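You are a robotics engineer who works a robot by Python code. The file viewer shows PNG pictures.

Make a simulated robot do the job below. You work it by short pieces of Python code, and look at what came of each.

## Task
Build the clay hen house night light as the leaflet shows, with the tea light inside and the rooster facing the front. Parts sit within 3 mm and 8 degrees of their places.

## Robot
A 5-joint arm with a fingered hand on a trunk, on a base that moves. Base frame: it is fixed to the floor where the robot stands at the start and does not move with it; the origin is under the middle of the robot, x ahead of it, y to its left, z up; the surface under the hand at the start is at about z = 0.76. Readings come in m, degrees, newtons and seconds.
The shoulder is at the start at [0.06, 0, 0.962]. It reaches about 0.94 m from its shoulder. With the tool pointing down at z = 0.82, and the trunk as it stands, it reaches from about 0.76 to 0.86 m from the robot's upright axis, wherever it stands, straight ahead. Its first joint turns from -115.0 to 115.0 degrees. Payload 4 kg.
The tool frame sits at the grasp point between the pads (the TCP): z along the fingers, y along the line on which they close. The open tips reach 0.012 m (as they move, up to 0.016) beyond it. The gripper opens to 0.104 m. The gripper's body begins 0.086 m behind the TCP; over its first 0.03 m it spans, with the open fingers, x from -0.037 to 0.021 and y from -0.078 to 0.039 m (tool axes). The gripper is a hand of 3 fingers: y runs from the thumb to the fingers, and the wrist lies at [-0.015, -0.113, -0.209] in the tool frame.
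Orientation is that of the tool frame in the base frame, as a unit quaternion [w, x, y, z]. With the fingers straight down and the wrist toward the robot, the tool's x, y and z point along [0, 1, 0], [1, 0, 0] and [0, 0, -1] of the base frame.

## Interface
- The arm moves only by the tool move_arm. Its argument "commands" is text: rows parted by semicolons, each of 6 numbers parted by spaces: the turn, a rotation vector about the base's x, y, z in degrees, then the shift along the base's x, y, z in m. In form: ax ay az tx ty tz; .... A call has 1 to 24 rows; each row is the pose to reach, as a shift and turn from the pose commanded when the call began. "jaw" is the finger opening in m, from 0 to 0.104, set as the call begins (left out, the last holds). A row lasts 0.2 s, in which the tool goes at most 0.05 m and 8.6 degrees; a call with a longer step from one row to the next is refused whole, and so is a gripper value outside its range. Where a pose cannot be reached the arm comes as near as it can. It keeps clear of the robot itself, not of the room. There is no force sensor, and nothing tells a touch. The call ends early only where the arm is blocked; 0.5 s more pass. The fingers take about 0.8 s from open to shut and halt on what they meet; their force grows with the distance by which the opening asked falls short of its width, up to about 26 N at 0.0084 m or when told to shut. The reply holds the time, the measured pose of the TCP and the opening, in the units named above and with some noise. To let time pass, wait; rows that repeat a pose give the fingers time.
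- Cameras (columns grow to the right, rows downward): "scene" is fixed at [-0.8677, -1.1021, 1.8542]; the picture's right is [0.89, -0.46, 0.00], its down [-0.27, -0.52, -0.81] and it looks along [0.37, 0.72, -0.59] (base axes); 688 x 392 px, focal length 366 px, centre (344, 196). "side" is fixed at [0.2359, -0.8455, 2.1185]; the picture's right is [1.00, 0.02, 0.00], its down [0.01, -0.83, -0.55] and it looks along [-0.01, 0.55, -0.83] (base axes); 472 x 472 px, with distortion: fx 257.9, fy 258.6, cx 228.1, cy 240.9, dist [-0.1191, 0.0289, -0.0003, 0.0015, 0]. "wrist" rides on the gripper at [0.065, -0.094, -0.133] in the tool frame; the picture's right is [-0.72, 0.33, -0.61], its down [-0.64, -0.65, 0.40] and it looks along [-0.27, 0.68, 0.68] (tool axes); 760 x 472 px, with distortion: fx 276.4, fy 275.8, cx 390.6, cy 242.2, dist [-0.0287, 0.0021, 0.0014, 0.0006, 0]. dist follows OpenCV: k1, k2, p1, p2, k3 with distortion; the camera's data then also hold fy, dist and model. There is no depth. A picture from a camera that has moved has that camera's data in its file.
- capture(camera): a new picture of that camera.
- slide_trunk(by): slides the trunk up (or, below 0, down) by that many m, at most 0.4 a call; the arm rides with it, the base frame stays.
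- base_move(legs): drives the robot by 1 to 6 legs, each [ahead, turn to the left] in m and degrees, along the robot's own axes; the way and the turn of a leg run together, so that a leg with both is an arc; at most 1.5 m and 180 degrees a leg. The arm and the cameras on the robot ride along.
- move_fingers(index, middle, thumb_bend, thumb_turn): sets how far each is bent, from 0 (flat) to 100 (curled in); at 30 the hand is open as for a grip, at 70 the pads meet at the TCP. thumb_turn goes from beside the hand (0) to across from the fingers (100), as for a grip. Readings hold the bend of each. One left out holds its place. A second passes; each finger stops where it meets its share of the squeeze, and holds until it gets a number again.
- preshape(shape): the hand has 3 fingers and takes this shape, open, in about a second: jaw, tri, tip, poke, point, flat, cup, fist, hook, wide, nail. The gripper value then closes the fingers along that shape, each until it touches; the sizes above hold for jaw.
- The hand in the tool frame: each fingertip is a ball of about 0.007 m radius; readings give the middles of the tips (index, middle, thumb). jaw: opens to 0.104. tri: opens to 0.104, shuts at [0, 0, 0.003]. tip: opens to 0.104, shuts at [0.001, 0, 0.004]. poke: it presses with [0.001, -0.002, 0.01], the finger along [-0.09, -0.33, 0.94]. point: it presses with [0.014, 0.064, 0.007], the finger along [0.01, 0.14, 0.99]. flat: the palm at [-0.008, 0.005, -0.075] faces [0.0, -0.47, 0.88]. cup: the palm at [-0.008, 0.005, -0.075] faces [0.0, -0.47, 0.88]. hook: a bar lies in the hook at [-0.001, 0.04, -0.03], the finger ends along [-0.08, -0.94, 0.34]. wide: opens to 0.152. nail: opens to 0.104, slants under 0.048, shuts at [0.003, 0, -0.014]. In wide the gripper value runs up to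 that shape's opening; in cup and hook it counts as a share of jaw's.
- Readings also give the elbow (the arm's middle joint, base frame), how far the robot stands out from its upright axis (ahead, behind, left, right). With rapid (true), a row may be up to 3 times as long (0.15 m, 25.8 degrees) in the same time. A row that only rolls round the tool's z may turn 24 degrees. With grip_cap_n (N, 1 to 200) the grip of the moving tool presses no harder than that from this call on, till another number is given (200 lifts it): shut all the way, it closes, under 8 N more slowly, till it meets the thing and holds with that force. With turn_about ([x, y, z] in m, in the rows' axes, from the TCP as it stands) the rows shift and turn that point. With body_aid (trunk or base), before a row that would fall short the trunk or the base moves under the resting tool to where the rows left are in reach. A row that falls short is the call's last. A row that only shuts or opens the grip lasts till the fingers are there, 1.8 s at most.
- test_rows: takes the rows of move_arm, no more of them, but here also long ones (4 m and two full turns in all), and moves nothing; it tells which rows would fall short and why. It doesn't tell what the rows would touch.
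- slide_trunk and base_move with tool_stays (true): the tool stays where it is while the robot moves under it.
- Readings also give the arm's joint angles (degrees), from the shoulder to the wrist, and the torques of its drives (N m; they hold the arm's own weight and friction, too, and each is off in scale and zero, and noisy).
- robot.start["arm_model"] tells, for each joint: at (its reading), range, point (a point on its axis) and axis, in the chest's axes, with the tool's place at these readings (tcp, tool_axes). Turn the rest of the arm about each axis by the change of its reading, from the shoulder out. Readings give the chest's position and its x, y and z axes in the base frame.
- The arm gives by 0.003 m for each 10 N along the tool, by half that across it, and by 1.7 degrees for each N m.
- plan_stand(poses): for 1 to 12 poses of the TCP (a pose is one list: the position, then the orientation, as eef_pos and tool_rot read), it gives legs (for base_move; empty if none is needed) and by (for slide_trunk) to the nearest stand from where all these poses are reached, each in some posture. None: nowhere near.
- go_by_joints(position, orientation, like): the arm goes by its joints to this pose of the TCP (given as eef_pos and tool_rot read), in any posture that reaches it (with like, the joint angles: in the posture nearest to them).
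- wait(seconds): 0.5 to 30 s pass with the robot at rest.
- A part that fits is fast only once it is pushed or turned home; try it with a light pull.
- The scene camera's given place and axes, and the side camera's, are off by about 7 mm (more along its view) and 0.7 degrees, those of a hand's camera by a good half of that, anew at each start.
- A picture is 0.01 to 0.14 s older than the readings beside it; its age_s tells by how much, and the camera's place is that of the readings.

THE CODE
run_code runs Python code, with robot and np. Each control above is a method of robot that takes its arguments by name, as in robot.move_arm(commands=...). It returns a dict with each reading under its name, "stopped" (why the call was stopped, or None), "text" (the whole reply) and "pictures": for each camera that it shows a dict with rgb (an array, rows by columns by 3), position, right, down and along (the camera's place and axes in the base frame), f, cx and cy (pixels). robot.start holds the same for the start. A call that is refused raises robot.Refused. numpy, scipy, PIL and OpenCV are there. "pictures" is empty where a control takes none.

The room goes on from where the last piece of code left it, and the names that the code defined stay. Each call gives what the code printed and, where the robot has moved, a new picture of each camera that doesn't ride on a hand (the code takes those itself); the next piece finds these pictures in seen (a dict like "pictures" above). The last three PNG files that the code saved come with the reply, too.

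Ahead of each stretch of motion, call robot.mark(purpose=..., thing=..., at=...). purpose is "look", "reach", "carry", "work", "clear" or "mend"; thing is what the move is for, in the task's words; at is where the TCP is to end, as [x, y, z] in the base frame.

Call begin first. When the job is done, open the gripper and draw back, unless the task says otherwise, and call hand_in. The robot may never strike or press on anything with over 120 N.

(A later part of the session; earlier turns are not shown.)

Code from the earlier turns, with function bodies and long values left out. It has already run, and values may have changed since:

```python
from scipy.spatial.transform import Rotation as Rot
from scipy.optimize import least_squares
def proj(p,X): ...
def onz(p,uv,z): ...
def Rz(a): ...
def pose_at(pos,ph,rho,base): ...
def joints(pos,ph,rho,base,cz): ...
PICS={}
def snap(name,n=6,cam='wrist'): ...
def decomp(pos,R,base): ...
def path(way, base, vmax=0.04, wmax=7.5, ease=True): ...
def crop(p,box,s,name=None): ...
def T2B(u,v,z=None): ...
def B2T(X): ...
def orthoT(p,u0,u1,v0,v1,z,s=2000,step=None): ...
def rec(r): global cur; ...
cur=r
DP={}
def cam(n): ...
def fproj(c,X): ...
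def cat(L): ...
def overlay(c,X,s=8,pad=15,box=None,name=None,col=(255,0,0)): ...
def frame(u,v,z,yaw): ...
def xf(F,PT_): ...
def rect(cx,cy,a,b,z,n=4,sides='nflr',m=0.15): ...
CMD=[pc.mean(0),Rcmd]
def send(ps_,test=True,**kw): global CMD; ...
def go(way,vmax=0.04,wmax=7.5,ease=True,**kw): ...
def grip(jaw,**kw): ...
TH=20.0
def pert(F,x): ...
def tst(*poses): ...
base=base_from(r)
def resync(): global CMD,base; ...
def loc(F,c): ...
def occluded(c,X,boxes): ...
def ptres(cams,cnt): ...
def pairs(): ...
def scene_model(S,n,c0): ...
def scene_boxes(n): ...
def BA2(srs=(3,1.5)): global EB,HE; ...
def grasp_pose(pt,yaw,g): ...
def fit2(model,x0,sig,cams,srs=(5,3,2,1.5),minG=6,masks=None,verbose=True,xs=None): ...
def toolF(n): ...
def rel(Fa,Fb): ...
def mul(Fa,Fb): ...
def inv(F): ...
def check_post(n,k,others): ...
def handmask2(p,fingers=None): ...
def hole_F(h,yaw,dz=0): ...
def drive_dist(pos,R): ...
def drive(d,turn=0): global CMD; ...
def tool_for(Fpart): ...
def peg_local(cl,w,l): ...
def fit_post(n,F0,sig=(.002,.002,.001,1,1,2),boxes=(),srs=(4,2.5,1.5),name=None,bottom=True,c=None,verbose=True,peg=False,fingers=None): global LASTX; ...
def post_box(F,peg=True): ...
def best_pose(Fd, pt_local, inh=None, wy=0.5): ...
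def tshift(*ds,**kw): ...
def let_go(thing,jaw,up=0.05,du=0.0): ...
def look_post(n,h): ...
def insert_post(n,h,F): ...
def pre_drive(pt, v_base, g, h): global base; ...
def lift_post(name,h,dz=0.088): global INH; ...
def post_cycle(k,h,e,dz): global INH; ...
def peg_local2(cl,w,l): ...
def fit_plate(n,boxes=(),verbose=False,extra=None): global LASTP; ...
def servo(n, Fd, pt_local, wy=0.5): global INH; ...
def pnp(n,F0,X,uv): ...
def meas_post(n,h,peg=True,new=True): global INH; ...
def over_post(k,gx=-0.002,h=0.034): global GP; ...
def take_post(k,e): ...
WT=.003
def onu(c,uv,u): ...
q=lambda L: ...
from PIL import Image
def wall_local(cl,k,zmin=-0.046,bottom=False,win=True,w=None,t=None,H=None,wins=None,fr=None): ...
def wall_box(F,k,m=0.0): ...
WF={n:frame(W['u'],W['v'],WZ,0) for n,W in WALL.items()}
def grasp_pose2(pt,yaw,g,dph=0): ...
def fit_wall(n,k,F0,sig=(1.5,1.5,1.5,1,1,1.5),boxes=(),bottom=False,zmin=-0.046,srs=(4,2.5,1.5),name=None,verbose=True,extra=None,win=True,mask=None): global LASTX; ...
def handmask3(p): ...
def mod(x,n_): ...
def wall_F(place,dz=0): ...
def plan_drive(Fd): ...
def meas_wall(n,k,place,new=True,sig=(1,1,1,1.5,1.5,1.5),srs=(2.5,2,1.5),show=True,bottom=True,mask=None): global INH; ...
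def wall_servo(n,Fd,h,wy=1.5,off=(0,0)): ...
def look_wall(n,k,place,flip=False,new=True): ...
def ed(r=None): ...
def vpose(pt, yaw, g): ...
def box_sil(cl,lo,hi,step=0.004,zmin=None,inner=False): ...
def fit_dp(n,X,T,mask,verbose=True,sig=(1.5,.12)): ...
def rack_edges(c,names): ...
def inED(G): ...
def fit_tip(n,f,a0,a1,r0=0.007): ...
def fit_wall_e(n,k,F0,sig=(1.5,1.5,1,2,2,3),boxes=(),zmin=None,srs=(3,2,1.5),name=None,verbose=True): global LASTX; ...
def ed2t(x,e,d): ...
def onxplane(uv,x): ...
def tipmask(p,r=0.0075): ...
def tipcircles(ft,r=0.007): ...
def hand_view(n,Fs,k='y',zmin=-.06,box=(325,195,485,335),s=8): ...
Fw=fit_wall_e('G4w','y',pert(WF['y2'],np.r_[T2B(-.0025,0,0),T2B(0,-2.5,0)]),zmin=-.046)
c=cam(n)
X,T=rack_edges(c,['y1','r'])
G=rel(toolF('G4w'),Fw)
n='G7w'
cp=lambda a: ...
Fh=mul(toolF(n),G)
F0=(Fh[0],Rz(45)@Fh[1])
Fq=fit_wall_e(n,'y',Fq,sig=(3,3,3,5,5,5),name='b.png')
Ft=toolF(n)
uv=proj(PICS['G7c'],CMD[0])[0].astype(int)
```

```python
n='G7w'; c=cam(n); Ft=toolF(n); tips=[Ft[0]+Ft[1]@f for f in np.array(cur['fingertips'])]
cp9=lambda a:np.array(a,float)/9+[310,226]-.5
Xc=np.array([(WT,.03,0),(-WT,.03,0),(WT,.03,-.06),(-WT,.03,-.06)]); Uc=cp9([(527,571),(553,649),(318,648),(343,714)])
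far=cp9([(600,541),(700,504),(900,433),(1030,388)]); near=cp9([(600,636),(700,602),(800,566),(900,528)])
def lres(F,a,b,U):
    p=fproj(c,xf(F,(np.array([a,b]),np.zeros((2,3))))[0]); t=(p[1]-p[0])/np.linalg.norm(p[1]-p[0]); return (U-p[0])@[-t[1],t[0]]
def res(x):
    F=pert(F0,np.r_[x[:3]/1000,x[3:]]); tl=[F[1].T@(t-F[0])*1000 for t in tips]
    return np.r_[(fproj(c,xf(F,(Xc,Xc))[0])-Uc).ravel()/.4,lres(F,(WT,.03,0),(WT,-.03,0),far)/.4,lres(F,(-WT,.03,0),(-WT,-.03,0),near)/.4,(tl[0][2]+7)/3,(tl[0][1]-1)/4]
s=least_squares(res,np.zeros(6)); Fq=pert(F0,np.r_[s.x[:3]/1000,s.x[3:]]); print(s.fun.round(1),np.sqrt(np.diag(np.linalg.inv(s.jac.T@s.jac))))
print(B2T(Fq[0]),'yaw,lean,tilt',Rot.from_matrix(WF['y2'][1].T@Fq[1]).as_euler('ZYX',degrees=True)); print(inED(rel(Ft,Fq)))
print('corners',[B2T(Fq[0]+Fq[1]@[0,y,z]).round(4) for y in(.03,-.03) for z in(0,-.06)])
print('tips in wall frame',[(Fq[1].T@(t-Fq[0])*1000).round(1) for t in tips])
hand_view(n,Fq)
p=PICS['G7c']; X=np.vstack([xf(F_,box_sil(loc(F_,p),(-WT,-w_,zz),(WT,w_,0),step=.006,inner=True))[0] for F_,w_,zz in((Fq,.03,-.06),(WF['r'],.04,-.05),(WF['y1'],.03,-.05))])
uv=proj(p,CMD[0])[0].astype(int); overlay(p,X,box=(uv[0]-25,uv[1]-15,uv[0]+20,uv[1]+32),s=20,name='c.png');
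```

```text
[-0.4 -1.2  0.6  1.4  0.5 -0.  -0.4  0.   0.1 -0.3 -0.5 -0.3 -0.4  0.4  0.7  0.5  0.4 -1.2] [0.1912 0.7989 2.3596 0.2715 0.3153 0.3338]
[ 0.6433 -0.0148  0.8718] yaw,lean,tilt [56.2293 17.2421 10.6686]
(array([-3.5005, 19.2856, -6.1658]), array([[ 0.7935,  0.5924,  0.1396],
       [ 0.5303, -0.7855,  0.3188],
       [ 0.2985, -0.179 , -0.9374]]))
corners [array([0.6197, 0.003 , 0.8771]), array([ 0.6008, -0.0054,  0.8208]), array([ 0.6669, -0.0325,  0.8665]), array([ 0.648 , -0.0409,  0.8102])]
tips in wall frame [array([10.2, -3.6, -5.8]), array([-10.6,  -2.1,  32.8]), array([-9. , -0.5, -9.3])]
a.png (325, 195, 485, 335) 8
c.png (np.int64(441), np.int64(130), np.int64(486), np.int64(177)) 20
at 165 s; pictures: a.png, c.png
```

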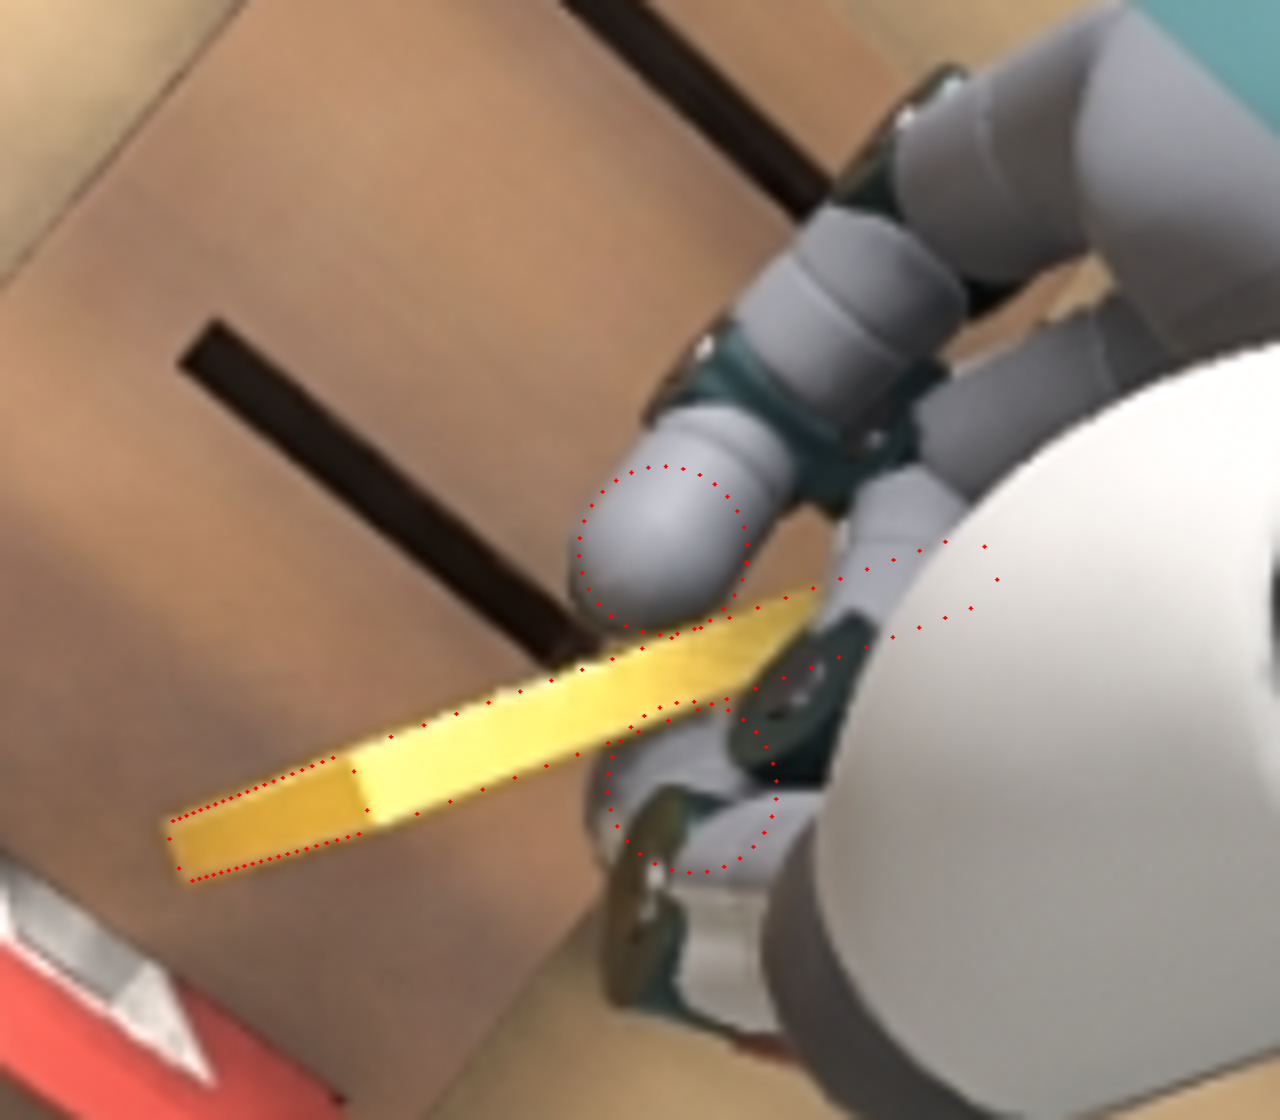

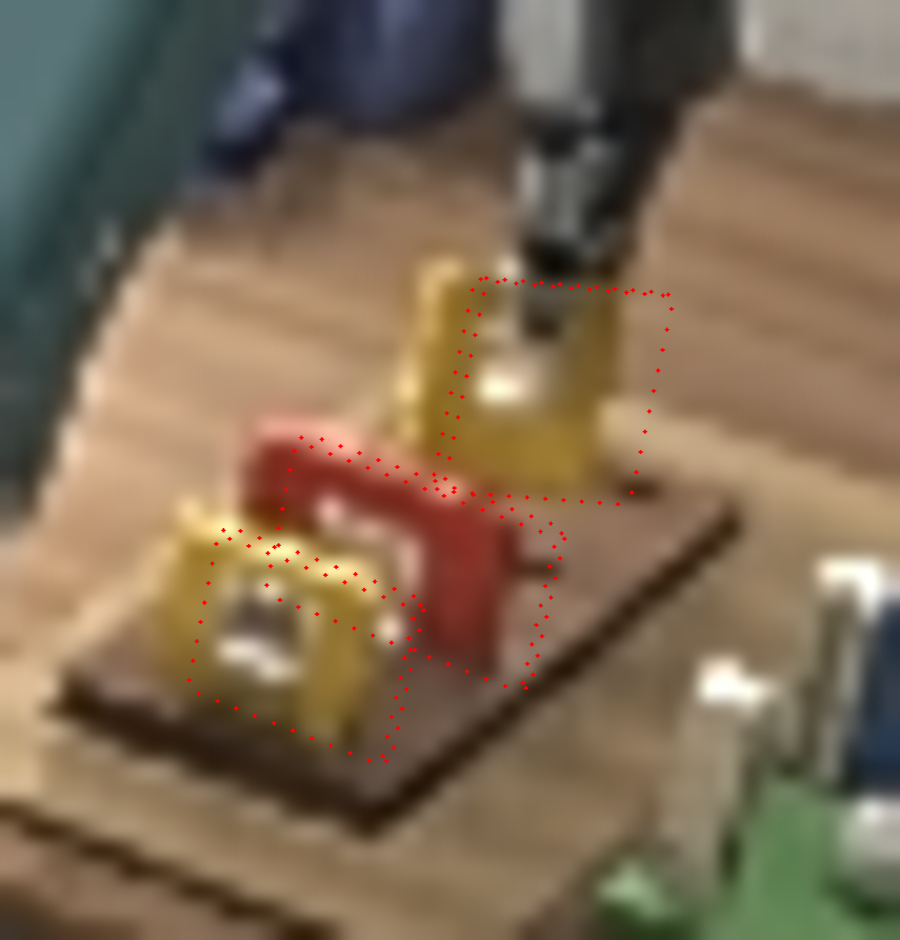

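```python
INH=rel(toolF('G7w'),Fq); inh=rel(CMD,Fq)
def normal_pose(pt_w,pt_l,nrm,inh,x0):
    pl=inh[0]+inh[1]@pt_l
    def mk(x):
        pos=np.array(CMD[0])
        for i in range(5): R=pose_at(pos,x[0],x[1],base)[0]; pos=pt_w-R@pl
        return pos,R
    s=least_squares(lambda x:(mk(x)[1]@inh[1][:,0]-nrm)*57.3,x0); pos,R=mk(s.x); Fw_=mul((pos,R),inh)
    print('ph,rho',s.x.round(1),'res',s.fun.round(2),'wall ypr',Rot.from_matrix(Rz(-TH)@Fw_[1]).as_euler('ZYX',degrees=True).round(1),'J',joints(pos,*s.x,base,0.962).round())
    return list(pos)+list(s.x)
RZ=WF['y2'][0][2]-0.050
w=normal_pose(T2B(0.643,-0.0112-0.030+0.0025,RZ+0.008),np.array([0,-.03,-.06]),T2B(1,0,0),inh,[73,55])
az,ph,rho=decomp(*CMD,base); ps=path([list(CMD[0])+[ph,rho],list((CMD[0]+w[:3])/2+[0,0,.006])+[(ph+w[3])/2,(rho+w[4])/2],w],base,0.02,5.5)
for p_ in ps:
    Fw_=mul(p_,inh); C=B2T(np.array([Fw_[0]+Fw_[1]@[x,y,z] for x in(-.003,.003) for y in(.03,-.03) for z in(0,-.06)])); print('min u',C[:,0].min().round(4),'min z',C[:,2].min().round(4),end=' | ')
print(tst(*ps))
# slot size from the picture with the empty slot
c=cam('G7w'); P_=B2T(onz(c,cp([(218,317),(177,362)]),RZ)); print(P_)
c=cam('F9w') if 'F9w' in DP else cam('G2w'); print(B2T(onz(c,np.array([(322,76),(294,104)])/6+[325,175]-.5,RZ)))
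```

```text
ph,rho [72.7 58.8] res [-0.  0. -0.] wall ypr [ 0.   0.  11.5] J [-91.  28.  96.  39.  59.]
min u 0.6007 min z 0.8097 | min u 0.6037 min z 0.81 | min u 0.6069 min z 0.81 | min u 0.6102 min z 0.8096 | min u 0.6138 min z 0.809 | min u 0.6175 min z 0.8082 | min u 0.6213 min z 0.8067 | min u 0.6253 min z 0.8043 | min u 0.6295 min z 0.8011 | min u 0.6337 min z 0.7972 | min u 0.638 min z 0.7928 | min u 0.64 min z 0.7907 | every row is in reach
[[0.6467 0.0194 0.7827]
 [0.6398 0.0197 0.7827]]
[[0.709  0.0294 0.7827]
 [0.7023 0.0299 0.7827]]
at 165 s; pictures: scene, side
```

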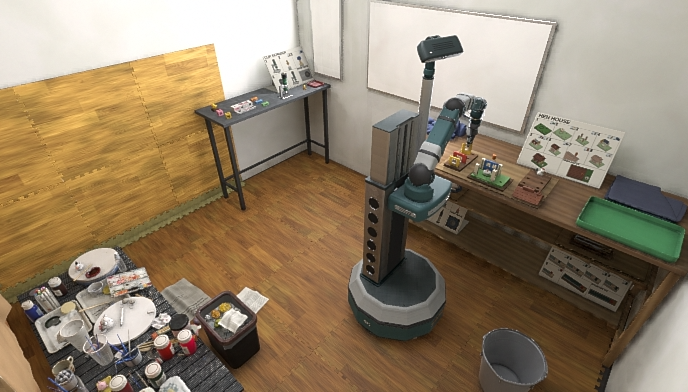

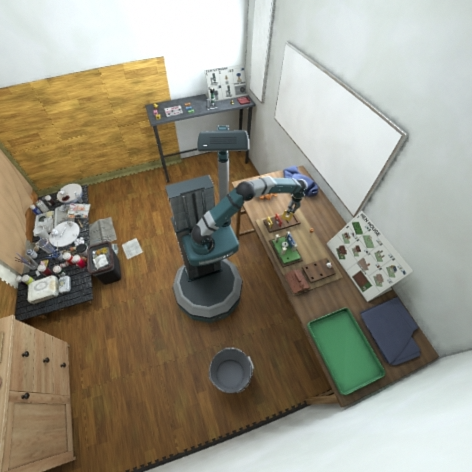

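```python
robot.mark(purpose='mend',thing='yellow left wall',at=list(w[:3]))
send(ps)
n='G8w'; snap(n,3); c=cam(n); print(ed())
SLOT={'y1':(0.519,.0308),'r':(0.581,.0408),'y2':(0.6432,.0308),'b':(0.7054,.0408)}
def slot_edges(k): return xf(frame(SLOT[k][0],-0.0112,RZ,0),rect(0,0,.00345,SLOT[k][1],0,12,m=.05,sides='nf')),xf(frame(SLOT[k][0],-0.0112,RZ,0),rect(0,0,.00345,SLOT[k][1],0,2,m=.3,sides='lr'))
Fh=mul(toolF(n),INH)
X,T=cat([rack_edges(c,['y1','r']),*slot_edges('b'),*slot_edges('y2')]); k=~occluded(c,X,[wall_box(Fh,'y',.002)]); fit_dp(n,X[k],T[k],tipmask(PICS[n]))
Fh=mul(toolF(n),INH); c=cam(n)
overlay(c,np.vstack([X[k],xf(Fh,box_sil(loc(Fh,c),(-WT,-.03,-.06),(WT,.03,0),step=.003,inner=True))[0]]),box=(305,215,465,365),name='a.png',s=8);
Image.fromarray(PICS[n]['rgb']).resize((1520,944),Image.LANCZOS).save('b.png')
```

```text
t 168.4 pos [0.5993, 0.2154, 0.8493] q [-0.269, 0.84, 0.471, 0.0] w 0.0032 bend [71.0, 93.0, 79.0, 100.0] J [-91.0, 28.3, 0.0, 95.8, 0.0, 38.6, 58.7] tau [0.12, -14.91, -0.25, -10.4, 0.04, -0.28, 0.06] base [0.0558, 0.0144, -68.7] chest [0.0615, 0.0175, 0.9616]  
 rows 12 meas-cmd mm [ 2.  -1.7 -0.6] [ 0.9 -0.9  0.7] deg [-0.04 -0.13  0.12] tips [[0.0019, 0.0209, -0.0128], [-0.0086, -0.0033, -0.0472], [-0.0098, 0.0099, -0.0067]]
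[[1.9, 24.4, 2.4], [-8.6, 25.8, -39.7], [-9.8, 11.9, 0.6]]
 fit [-0.419  -0.442  -1.1909  0.0727 -0.0821 -0.104 ]  sd [0.0865 0.1083 0.1313 0.0895 0.0715 0.0488] n 87 med px 0.09
a.png (305, 215, 465, 365) 7
at 168 s; pictures: scene, side, a.png, b.png
```

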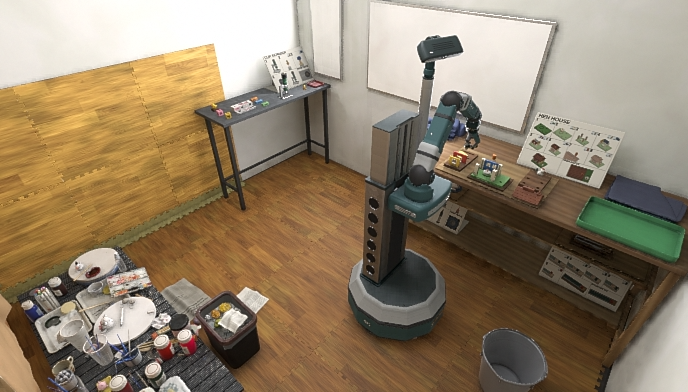

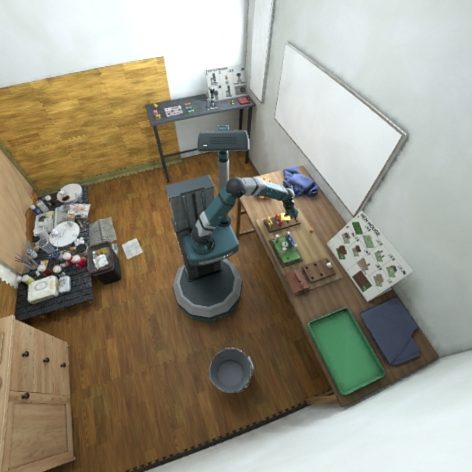

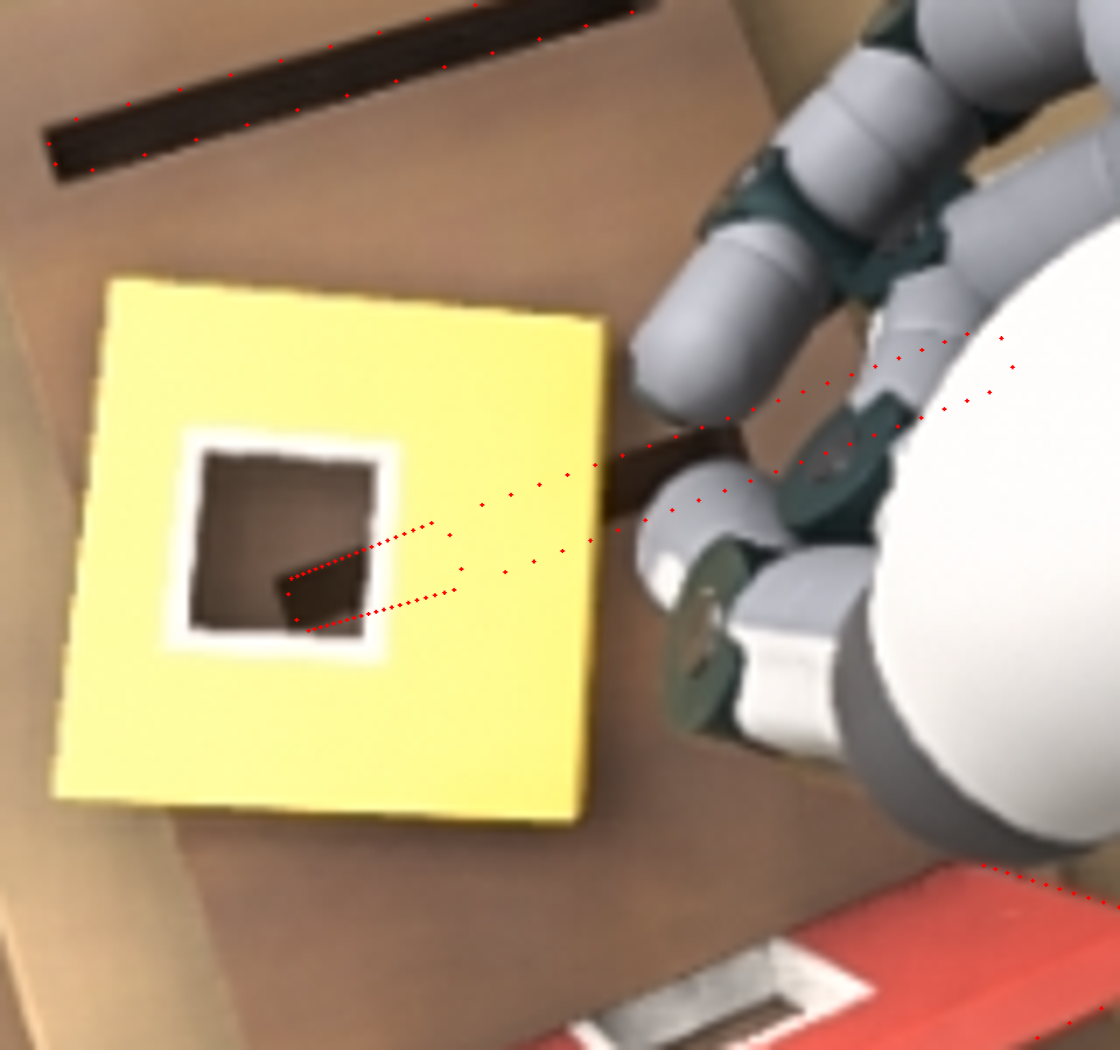

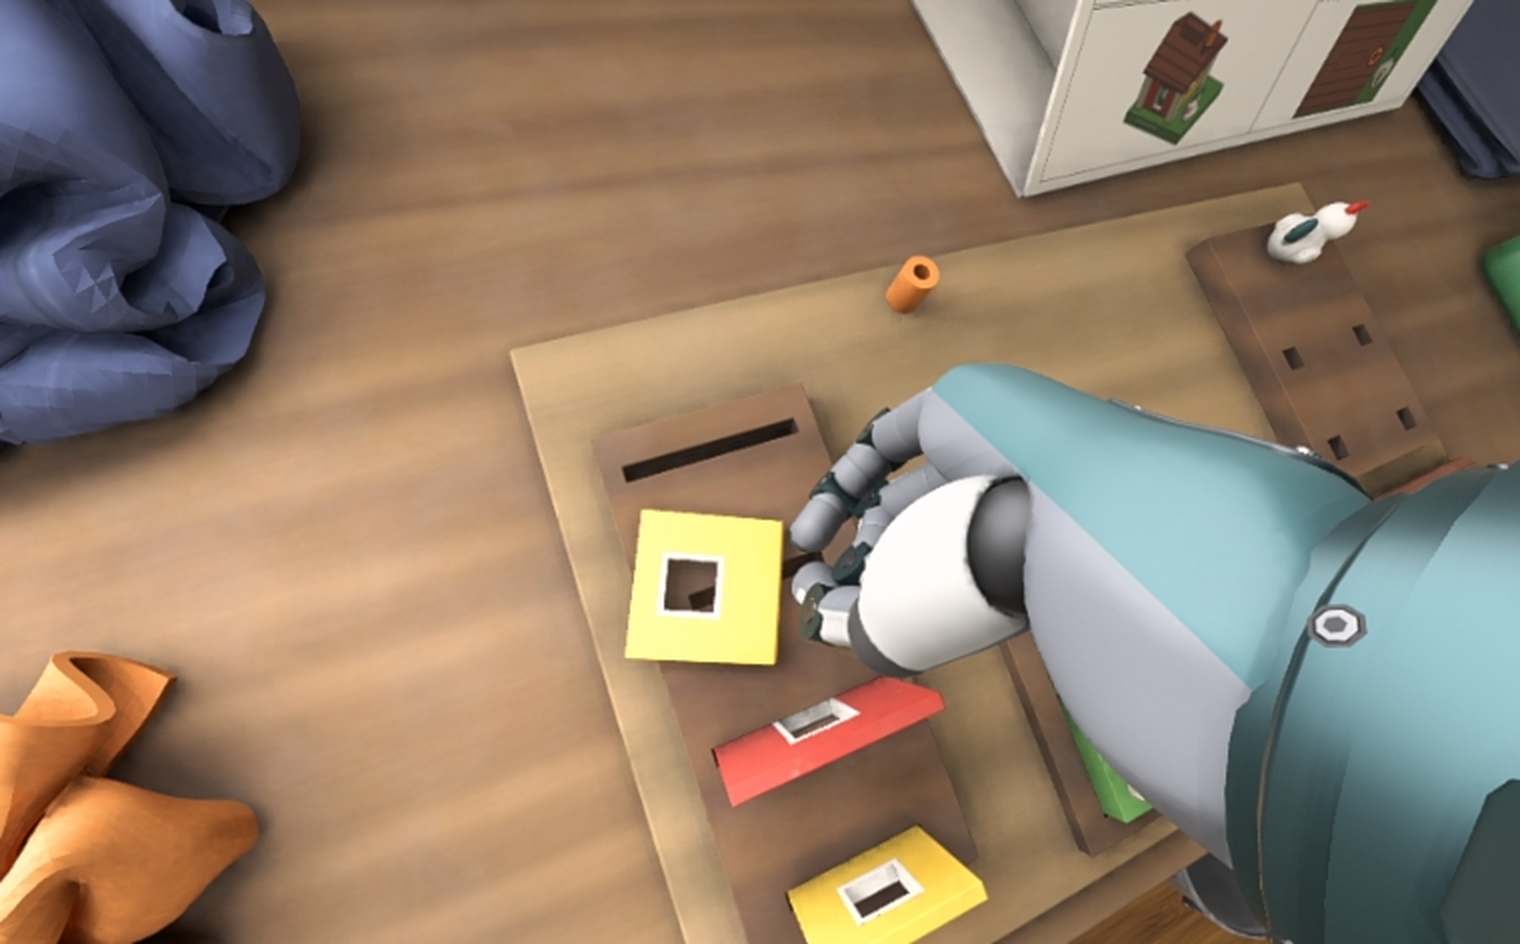

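```python
n='G8w'; c=cam(n); cp=lambda a:np.array(a,float)/7+[305,215]-.5
P_=B2T(onz(c,cp([(110,278),(605,321),(581,820),(52,797)]),RZ+0.006)); print(P_.round(4),np.linalg.norm(P_-np.roll(P_,1,0),axis=1))
print('window',B2T(onz(c,cp([(203,450),(378,462),(364,636),(189,629)]),RZ+0.006)).round(4))
print('rack corners',B2T(onz(c,np.array([(591,438),(803,384),(745,940)])/2-.5,RZ)).round(4))
print('mat corner',B2T(onz(c,np.array([(511,351),(1301,183),(700,940)])/2-.5,0.767)).round(4))
Image.fromarray(orthoT(c,0.47,0.80,-0.10,0.33,RZ,s=3000,step=0.05) if False else orthoT(c,0.47,0.80,-0.10,0.33,RZ,s=3000)).save('a.png')
p=PICS['E0s']; im=orthoT(p,-0.8,1.1,-1.0,1.7,0.0,s=450,step=0.2); (im if hasattr(im,'save') else Image.fromarray(im)).save('b.png')
p=PICS['G7c']; im=orthoT(p,-0.8,1.1,-1.0,1.7,0.0,s=450,step=0.2); (im if hasattr(im,'save') else Image.fromarray(im)).save('c.png')
```

```text
[[ 0.687   0.0274  0.7887]
 [ 0.6631 -0.0287  0.7887]
 [ 0.6074 -0.0055  0.7887]
 [ 0.6315  0.051   0.7887]] [0.0603 0.061  0.0603 0.0614]
window [[0.6636 0.0231 0.7887]
 [0.6555 0.0038 0.7887]
 [0.6365 0.012  0.7887]
 [0.6442 0.0309 0.7887]]
rack corners [[ 0.7253  0.0388  0.7827]
 [ 0.7238 -0.0625  0.7827]
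 [ 0.5136  0.0401  0.7827]]
mat corner [[ 0.7825  0.0629  0.767 ]
 [ 0.7823 -0.4941  0.767 ]
 [ 0.5131  0.0577  0.767 ]]
at 168 s; pictures: a.png, b.png, c.png
```

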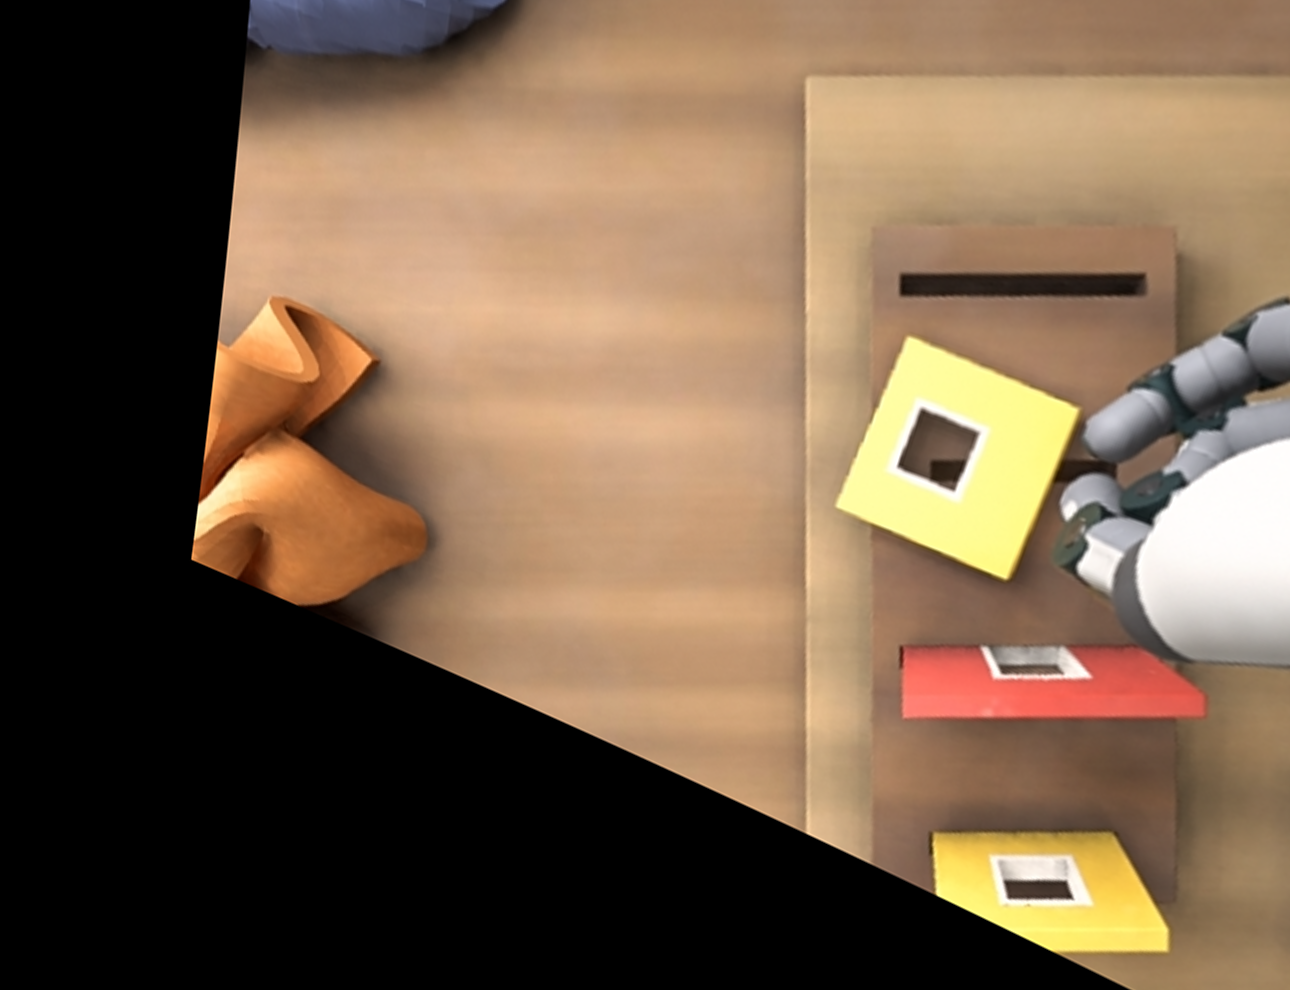

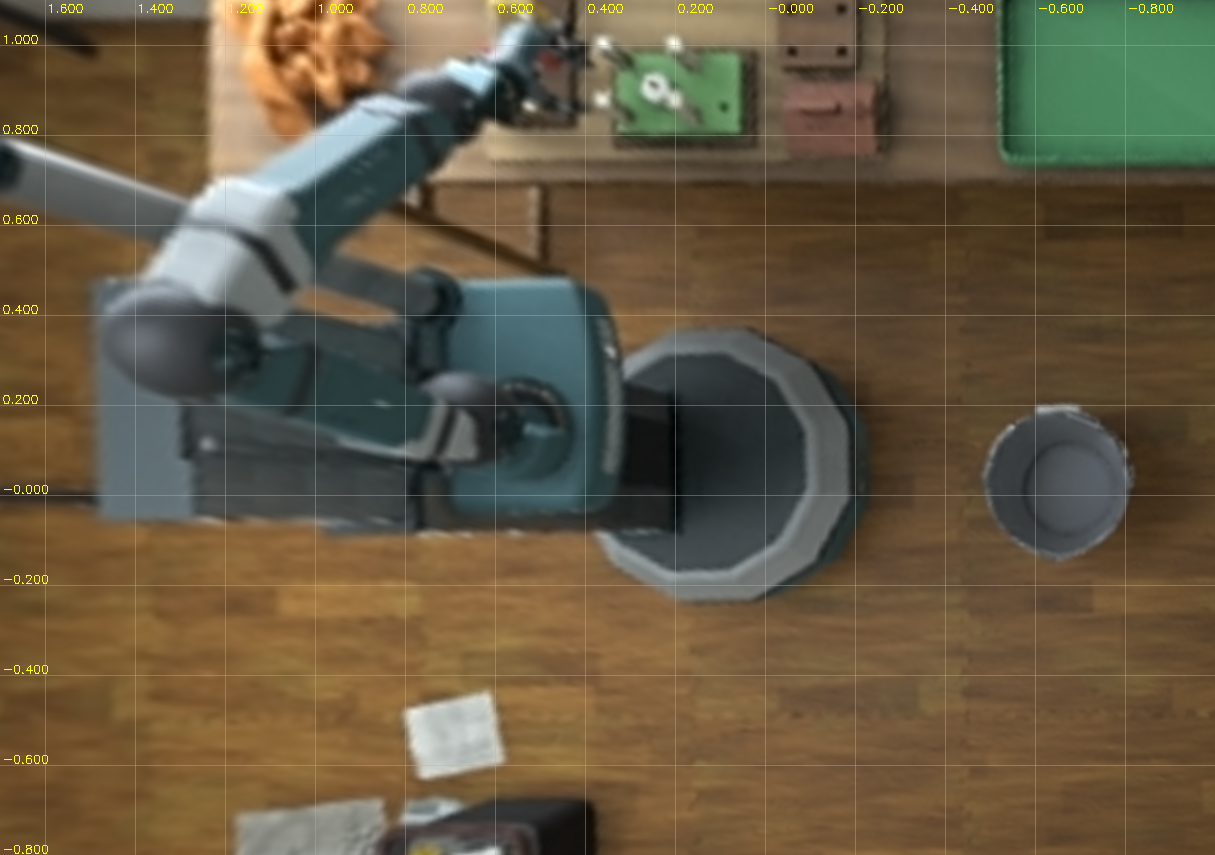

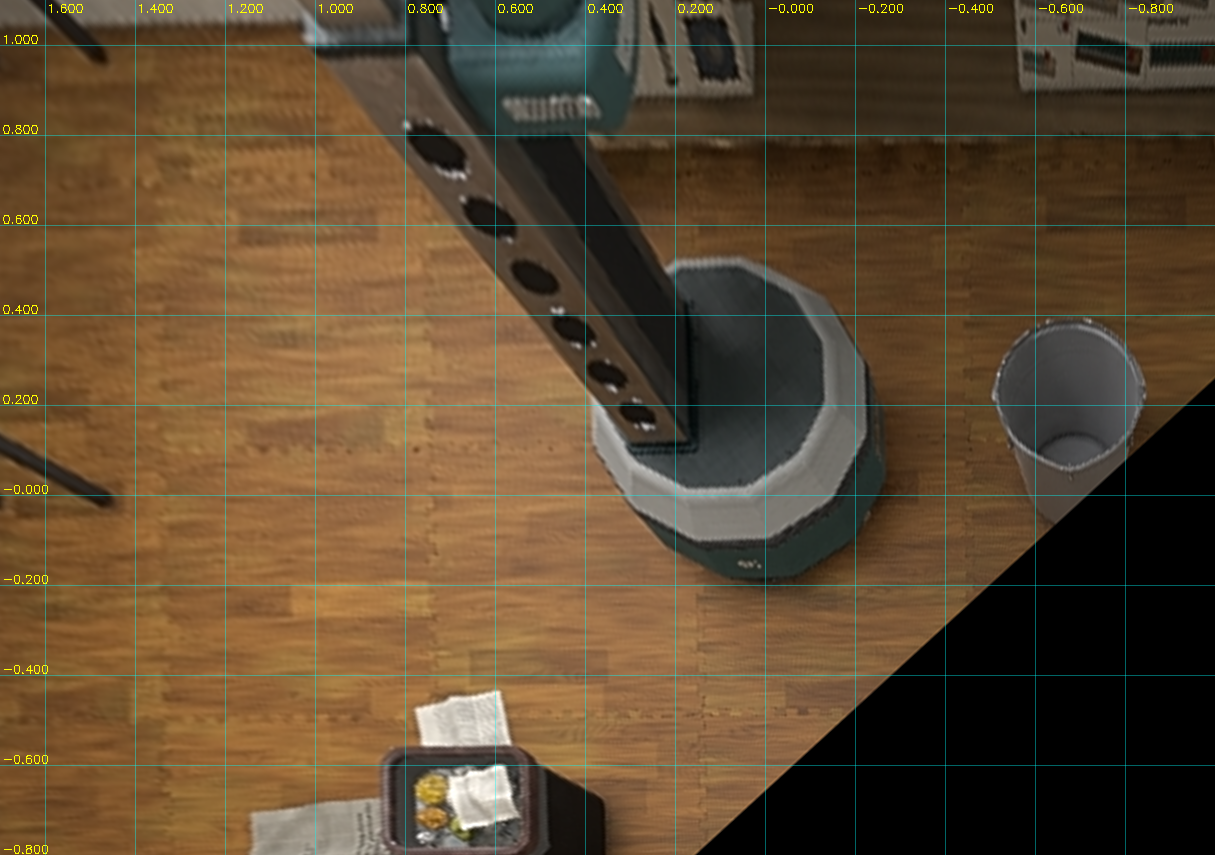

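```python
pos,ph,rho,R=grasp_pose2(T2B(0.643,-0.036,RZ+0.0085),TH,np.array([0.002,0,0.0035]),-1); print(B2T(pos),ph,rho)
robot.mark(purpose='mend',thing='yellow left wall',at=list(pos))
az,ph0,rho0=decomp(*CMD,base)
go([list((CMD[0]+pos)/2*[1,1,0]+[0,0,0.868])+[(ph0+ph)/2,(rho0+rho)/2],list(pos*[1,1,0]+[0,0,0.872])+[ph,rho]])
rec(robot.preshape(shape='tip')); print(cur['fingertips'])
grip(0.012); print(cur['fingertips'])
n='H0w'; snap(n,3); c=cam(n)
def flat_F(u,v,yaw): return T2B(u,v,RZ+0.003),Rz(TH+yaw)@np.array([[0,1,0],[0,0,1],[1,0,0.]])@np.eye(3)
def rack_top(): return xf(frame(0.6125,-0.0115,RZ,0),rect(0,0,0.1125,0.0505,0,20,m=.04,sides='lrf'))
X,T=cat([rack_edges(c,['y1','r']),*slot_edges('b')]); fit_dp(n,X,T,handmask2(PICS[n],True)); c=cam(n)
Fl=(T2B(0.6593,0.0392,RZ+0.003),Rz(TH-23)@np.c_[[0,0,1.],[1,0,0],[0,1,0]])
Fl=fit_wall(n,'y',Fl,sig=(1.5,1.5,.1,.1,.1,1.5),bottom=True,srs=(3,2,1.5),name='a.png',win=False); print(B2T(Fl[0]),B2T(Fl[1].T).round(3))
Image.fromarray(PICS[n]['rgb']).resize((1520,944),Image.LANCZOS).save('b.png')
```

```text
[ 0.6429 -0.0381  0.7947] 51.99250640478907 1.3366059531503587
t 170.7 pos [0.6176, 0.1829, 0.8723] q [-0.001, 0.574, 0.819, 0.009] w 0.0032 bend [71.0, 93.0, 79.0, 100.0] J [-89.6, 21.0, 0.0, 106.4, 0.0, 14.8, 1.4] tau [0.76, -13.68, -0.77, -9.42, -0.01, -0.78, 0.21] base [0.0558, 0.0144, -68.7] chest [0.0616, 0.0175, 0.9616]  
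 rows 9 meas-cmd mm [ 2.3 -0.1 -1.2] [ 0.4 -1.2  0.3] deg [-0.08  0.09  0.01] tips [[0.0019, 0.0209, -0.0128], [-0.0086, -0.0033, -0.0472], [-0.0098, 0.0099, -0.0067]]
t 171.6 pos [0.6173, 0.1829, 0.8722] q [-0.003, 0.575, 0.818, 0.009] w 0.0926 bend [32.0, 93.0, 33.0, 100.0] J [-89.6, 21.0, 0.0, 106.3, 0.0, 14.9, 1.5] tau [0.78, -13.25, -0.35, -9.79, 0.06, -0.82, 0.22] base [0.0558, 0.0144, -68.7] chest [0.0615, 0.0175, 0.9616]  
[[0.0005, 0.057, 0.0027], [-0.0093, -0.0047, -0.0474], [-0.0003, -0.0558, 0.0024]]
t 173.8 pos [0.6173, 0.1829, 0.8722] q [-0.003, 0.575, 0.818, 0.009] w 0.0114 bend [66.0, 93.0, 65.0, 100.0] J [-89.6, 21.0, 0.0, 106.3, 0.0, 14.9, 1.5] tau [0.52, -13.69, -0.38, -10.0, 0.04, -0.82, 0.16] base [0.0558, 0.0144, -68.7] chest [0.0615, 0.0175, 0.9616]  
 rows 1 meas-cmd mm [ 2.1 -0.1 -1.2] [ 0.1 -1.2  0.2] deg [-0.03  0.16 -0.08] tips [[0.0014, 0.0113, 0.0043], [-0.0093, -0.0047, -0.0474], [-0.0006, -0.0133, 0.0025]]
[[0.0014, 0.0113, 0.0043], [-0.0093, -0.0047, -0.0474], [-0.0006, -0.0133, 0.0025]]
 fit [-0.2786 -1.3148 -1.4633  0.0759 -0.2066  0.0611]  sd [0.0713 0.1323 0.2043 0.0999 0.065  0.0591] n 71 med px 0.11
 fit [ 0.266  -1.1093  0.1011 -0.0175 -0.043   0.0166]  sd [0.1054 0.0923 0.0971 0.0982 0.0938 0.1591] n 53 med px 0.18
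a.png (184, 203, 367, 381) 6
[0.6592 0.0381 0.7858] [[-0.001  0.001  1.   ]
 [ 0.921 -0.39   0.001]
 [ 0.39   0.921 -0.   ]]
at 174 s; pictures: scene, side, a.png, b.png
```

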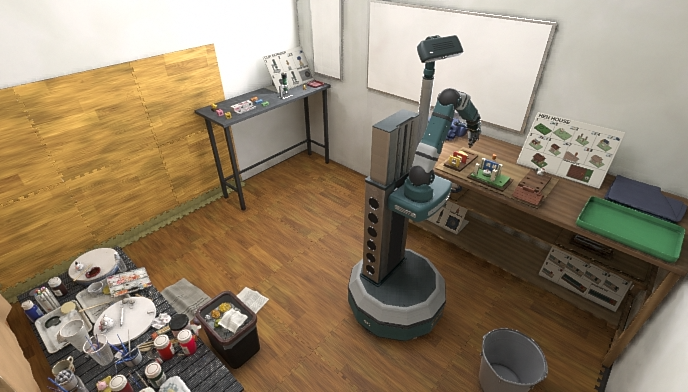

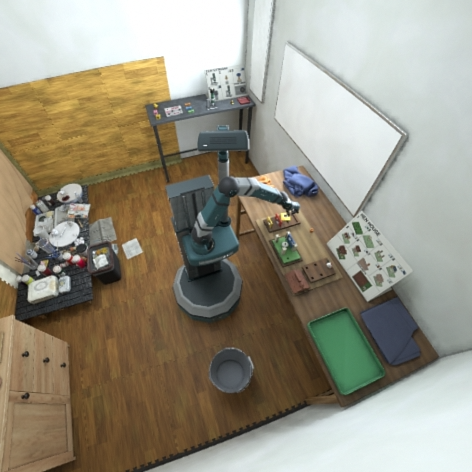

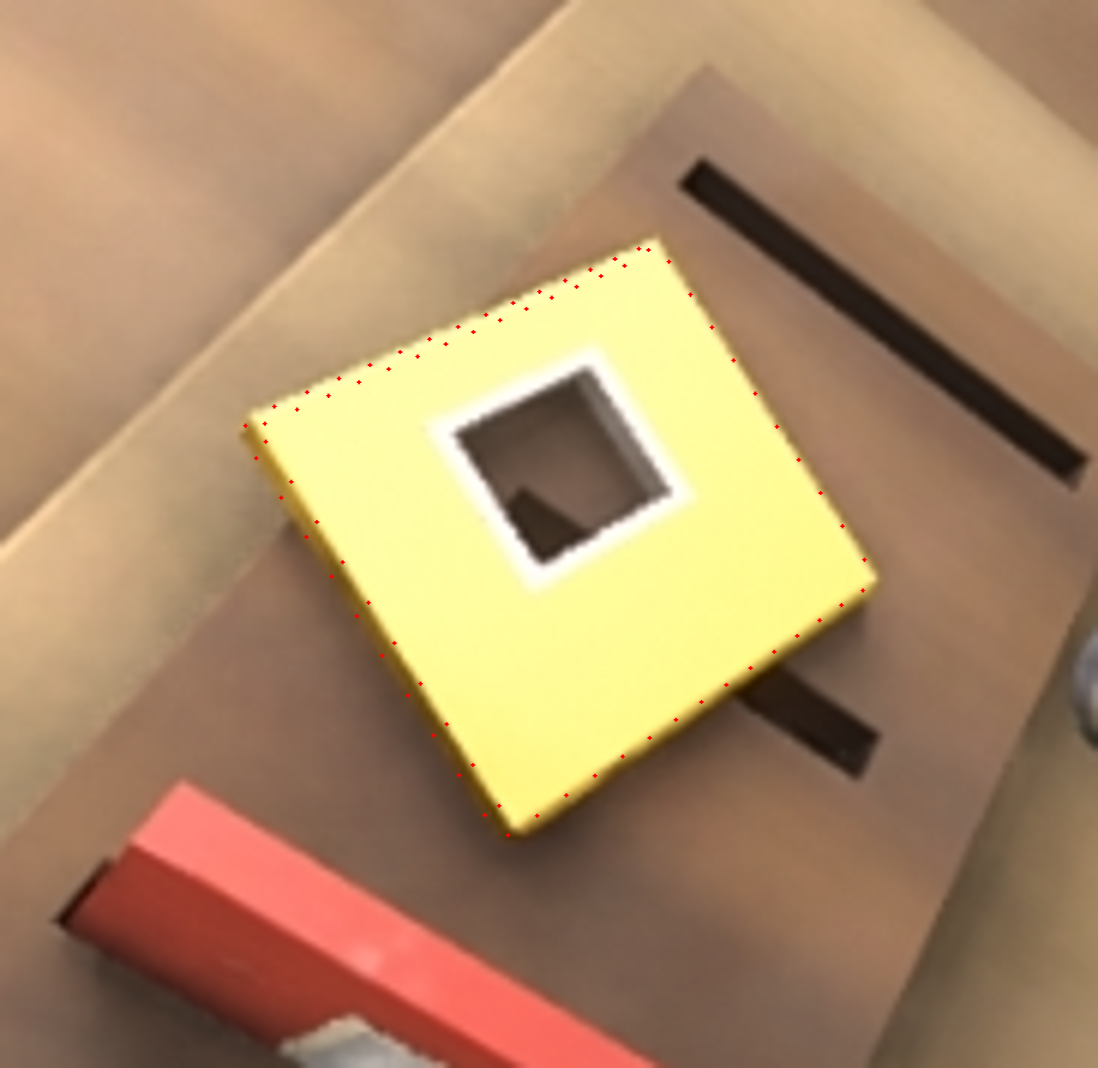

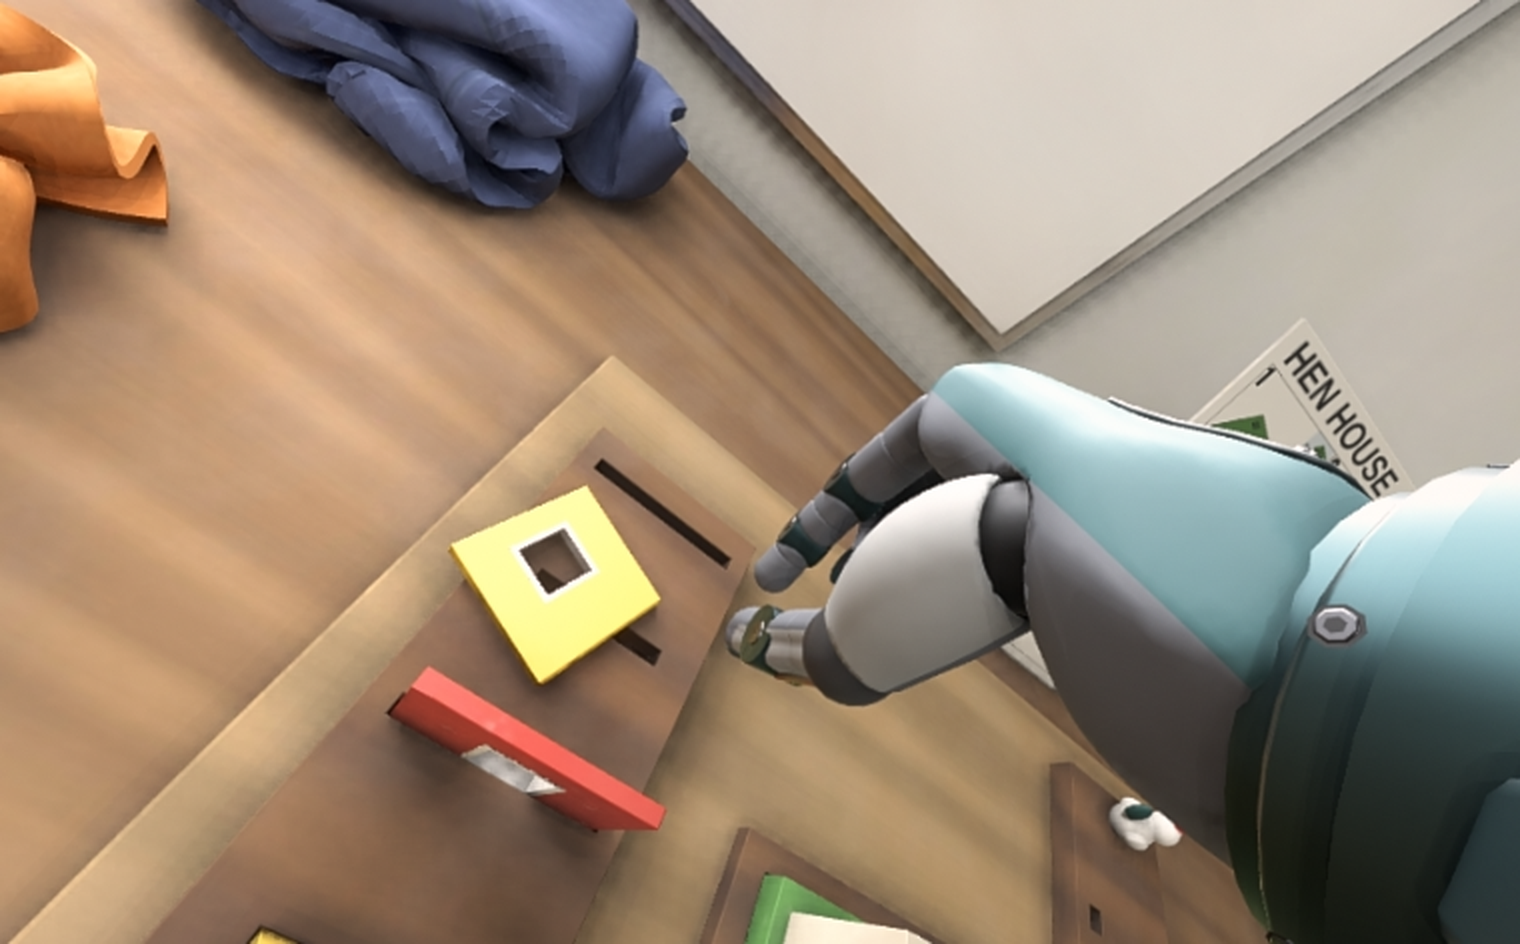

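```python
Ft=toolF('H0w'); idx=Ft[0]+Ft[1]@[0.0014,0.0118,0.004]; print('index now',B2T(idx))
p0=np.array([0.6555,-0.0365,RZ+0.0085])-B2T(idx); p1=np.array([0.6795,-0.0100,RZ+0.0085])-B2T(idx); p0*=1000;p1*=1000; print(p0,p1)
robot.mark(purpose='mend',thing='yellow left wall',at=list(CMD[0]+T2B(*p1/1000)))
tshift(p0*[.5,.5,.25],p0*[1,1,.62],p0*[1,1,.88],p0,*[p0+(p1-p0)*t for t in(.15,.32,.5,.68,.86,1)])
n='H1w'; snap(n,3); c=cam(n)
X,T=cat([rack_edges(c,['y1','r']),*slot_edges('b')]); fit_dp(n,X,T,handmask2(PICS[n],True)); c=cam(n)
Ft=toolF(n); print('index',B2T(Ft[0]+Ft[1]@[0.0014,0.0118,0.004]))
Fl=(T2B(0.655,0.056,RZ+0.003),Rz(TH)@np.c_[[0,0,1.],[1,0,0],[0,1,0]])
overlay(c,np.vstack([xf(Fl,wall_local(loc(Fl,c),'y',bottom=True,win=False))[0],rack_top()[0]]),box=(200,170,440,400),name='a.png',s=5);
```

```text
index now [ 0.656  -0.0385  0.8655]
[ -0.5035   2.0139 -74.3273] [ 23.4965  28.5139 -74.3273]
t 176.2 pos [0.629, 0.2182, 0.7972] q [-0.003, 0.555, 0.832, 0.007] w 0.0104 bend [65.0, 93.0, 66.0, 100.0] J [-92.3, 31.8, 0.0, 103.4, 0.0, 7.2, 1.4] tau [0.16, -15.89, -0.58, -8.45, 0.06, -0.94, 0.24] base [0.0558, 0.0144, -68.7] chest [0.0616, 0.0176, 0.9616]  
 rows 10 meas-cmd mm [ 1.5  0.  -1. ] [-0.5 -0.8 -0.5] deg [-0.19  0.32 -0.03] tips [[0.0016, 0.012, 0.0037], [-0.0093, -0.0047, -0.0474], [-0.0006, -0.0133, 0.0025]]
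 fit [-0.1407 -0.8531 -1.2117 -0.0036 -0.0943 -0.0879]  sd [0.1976 0.1895 0.3226 0.1003 0.1106 0.0746] n 40 med px 0.1
index [ 0.6792 -0.0088  0.7916]
a.png (200, 170, 440, 400) 5
at 176 s; pictures: scene, side, a.png
```

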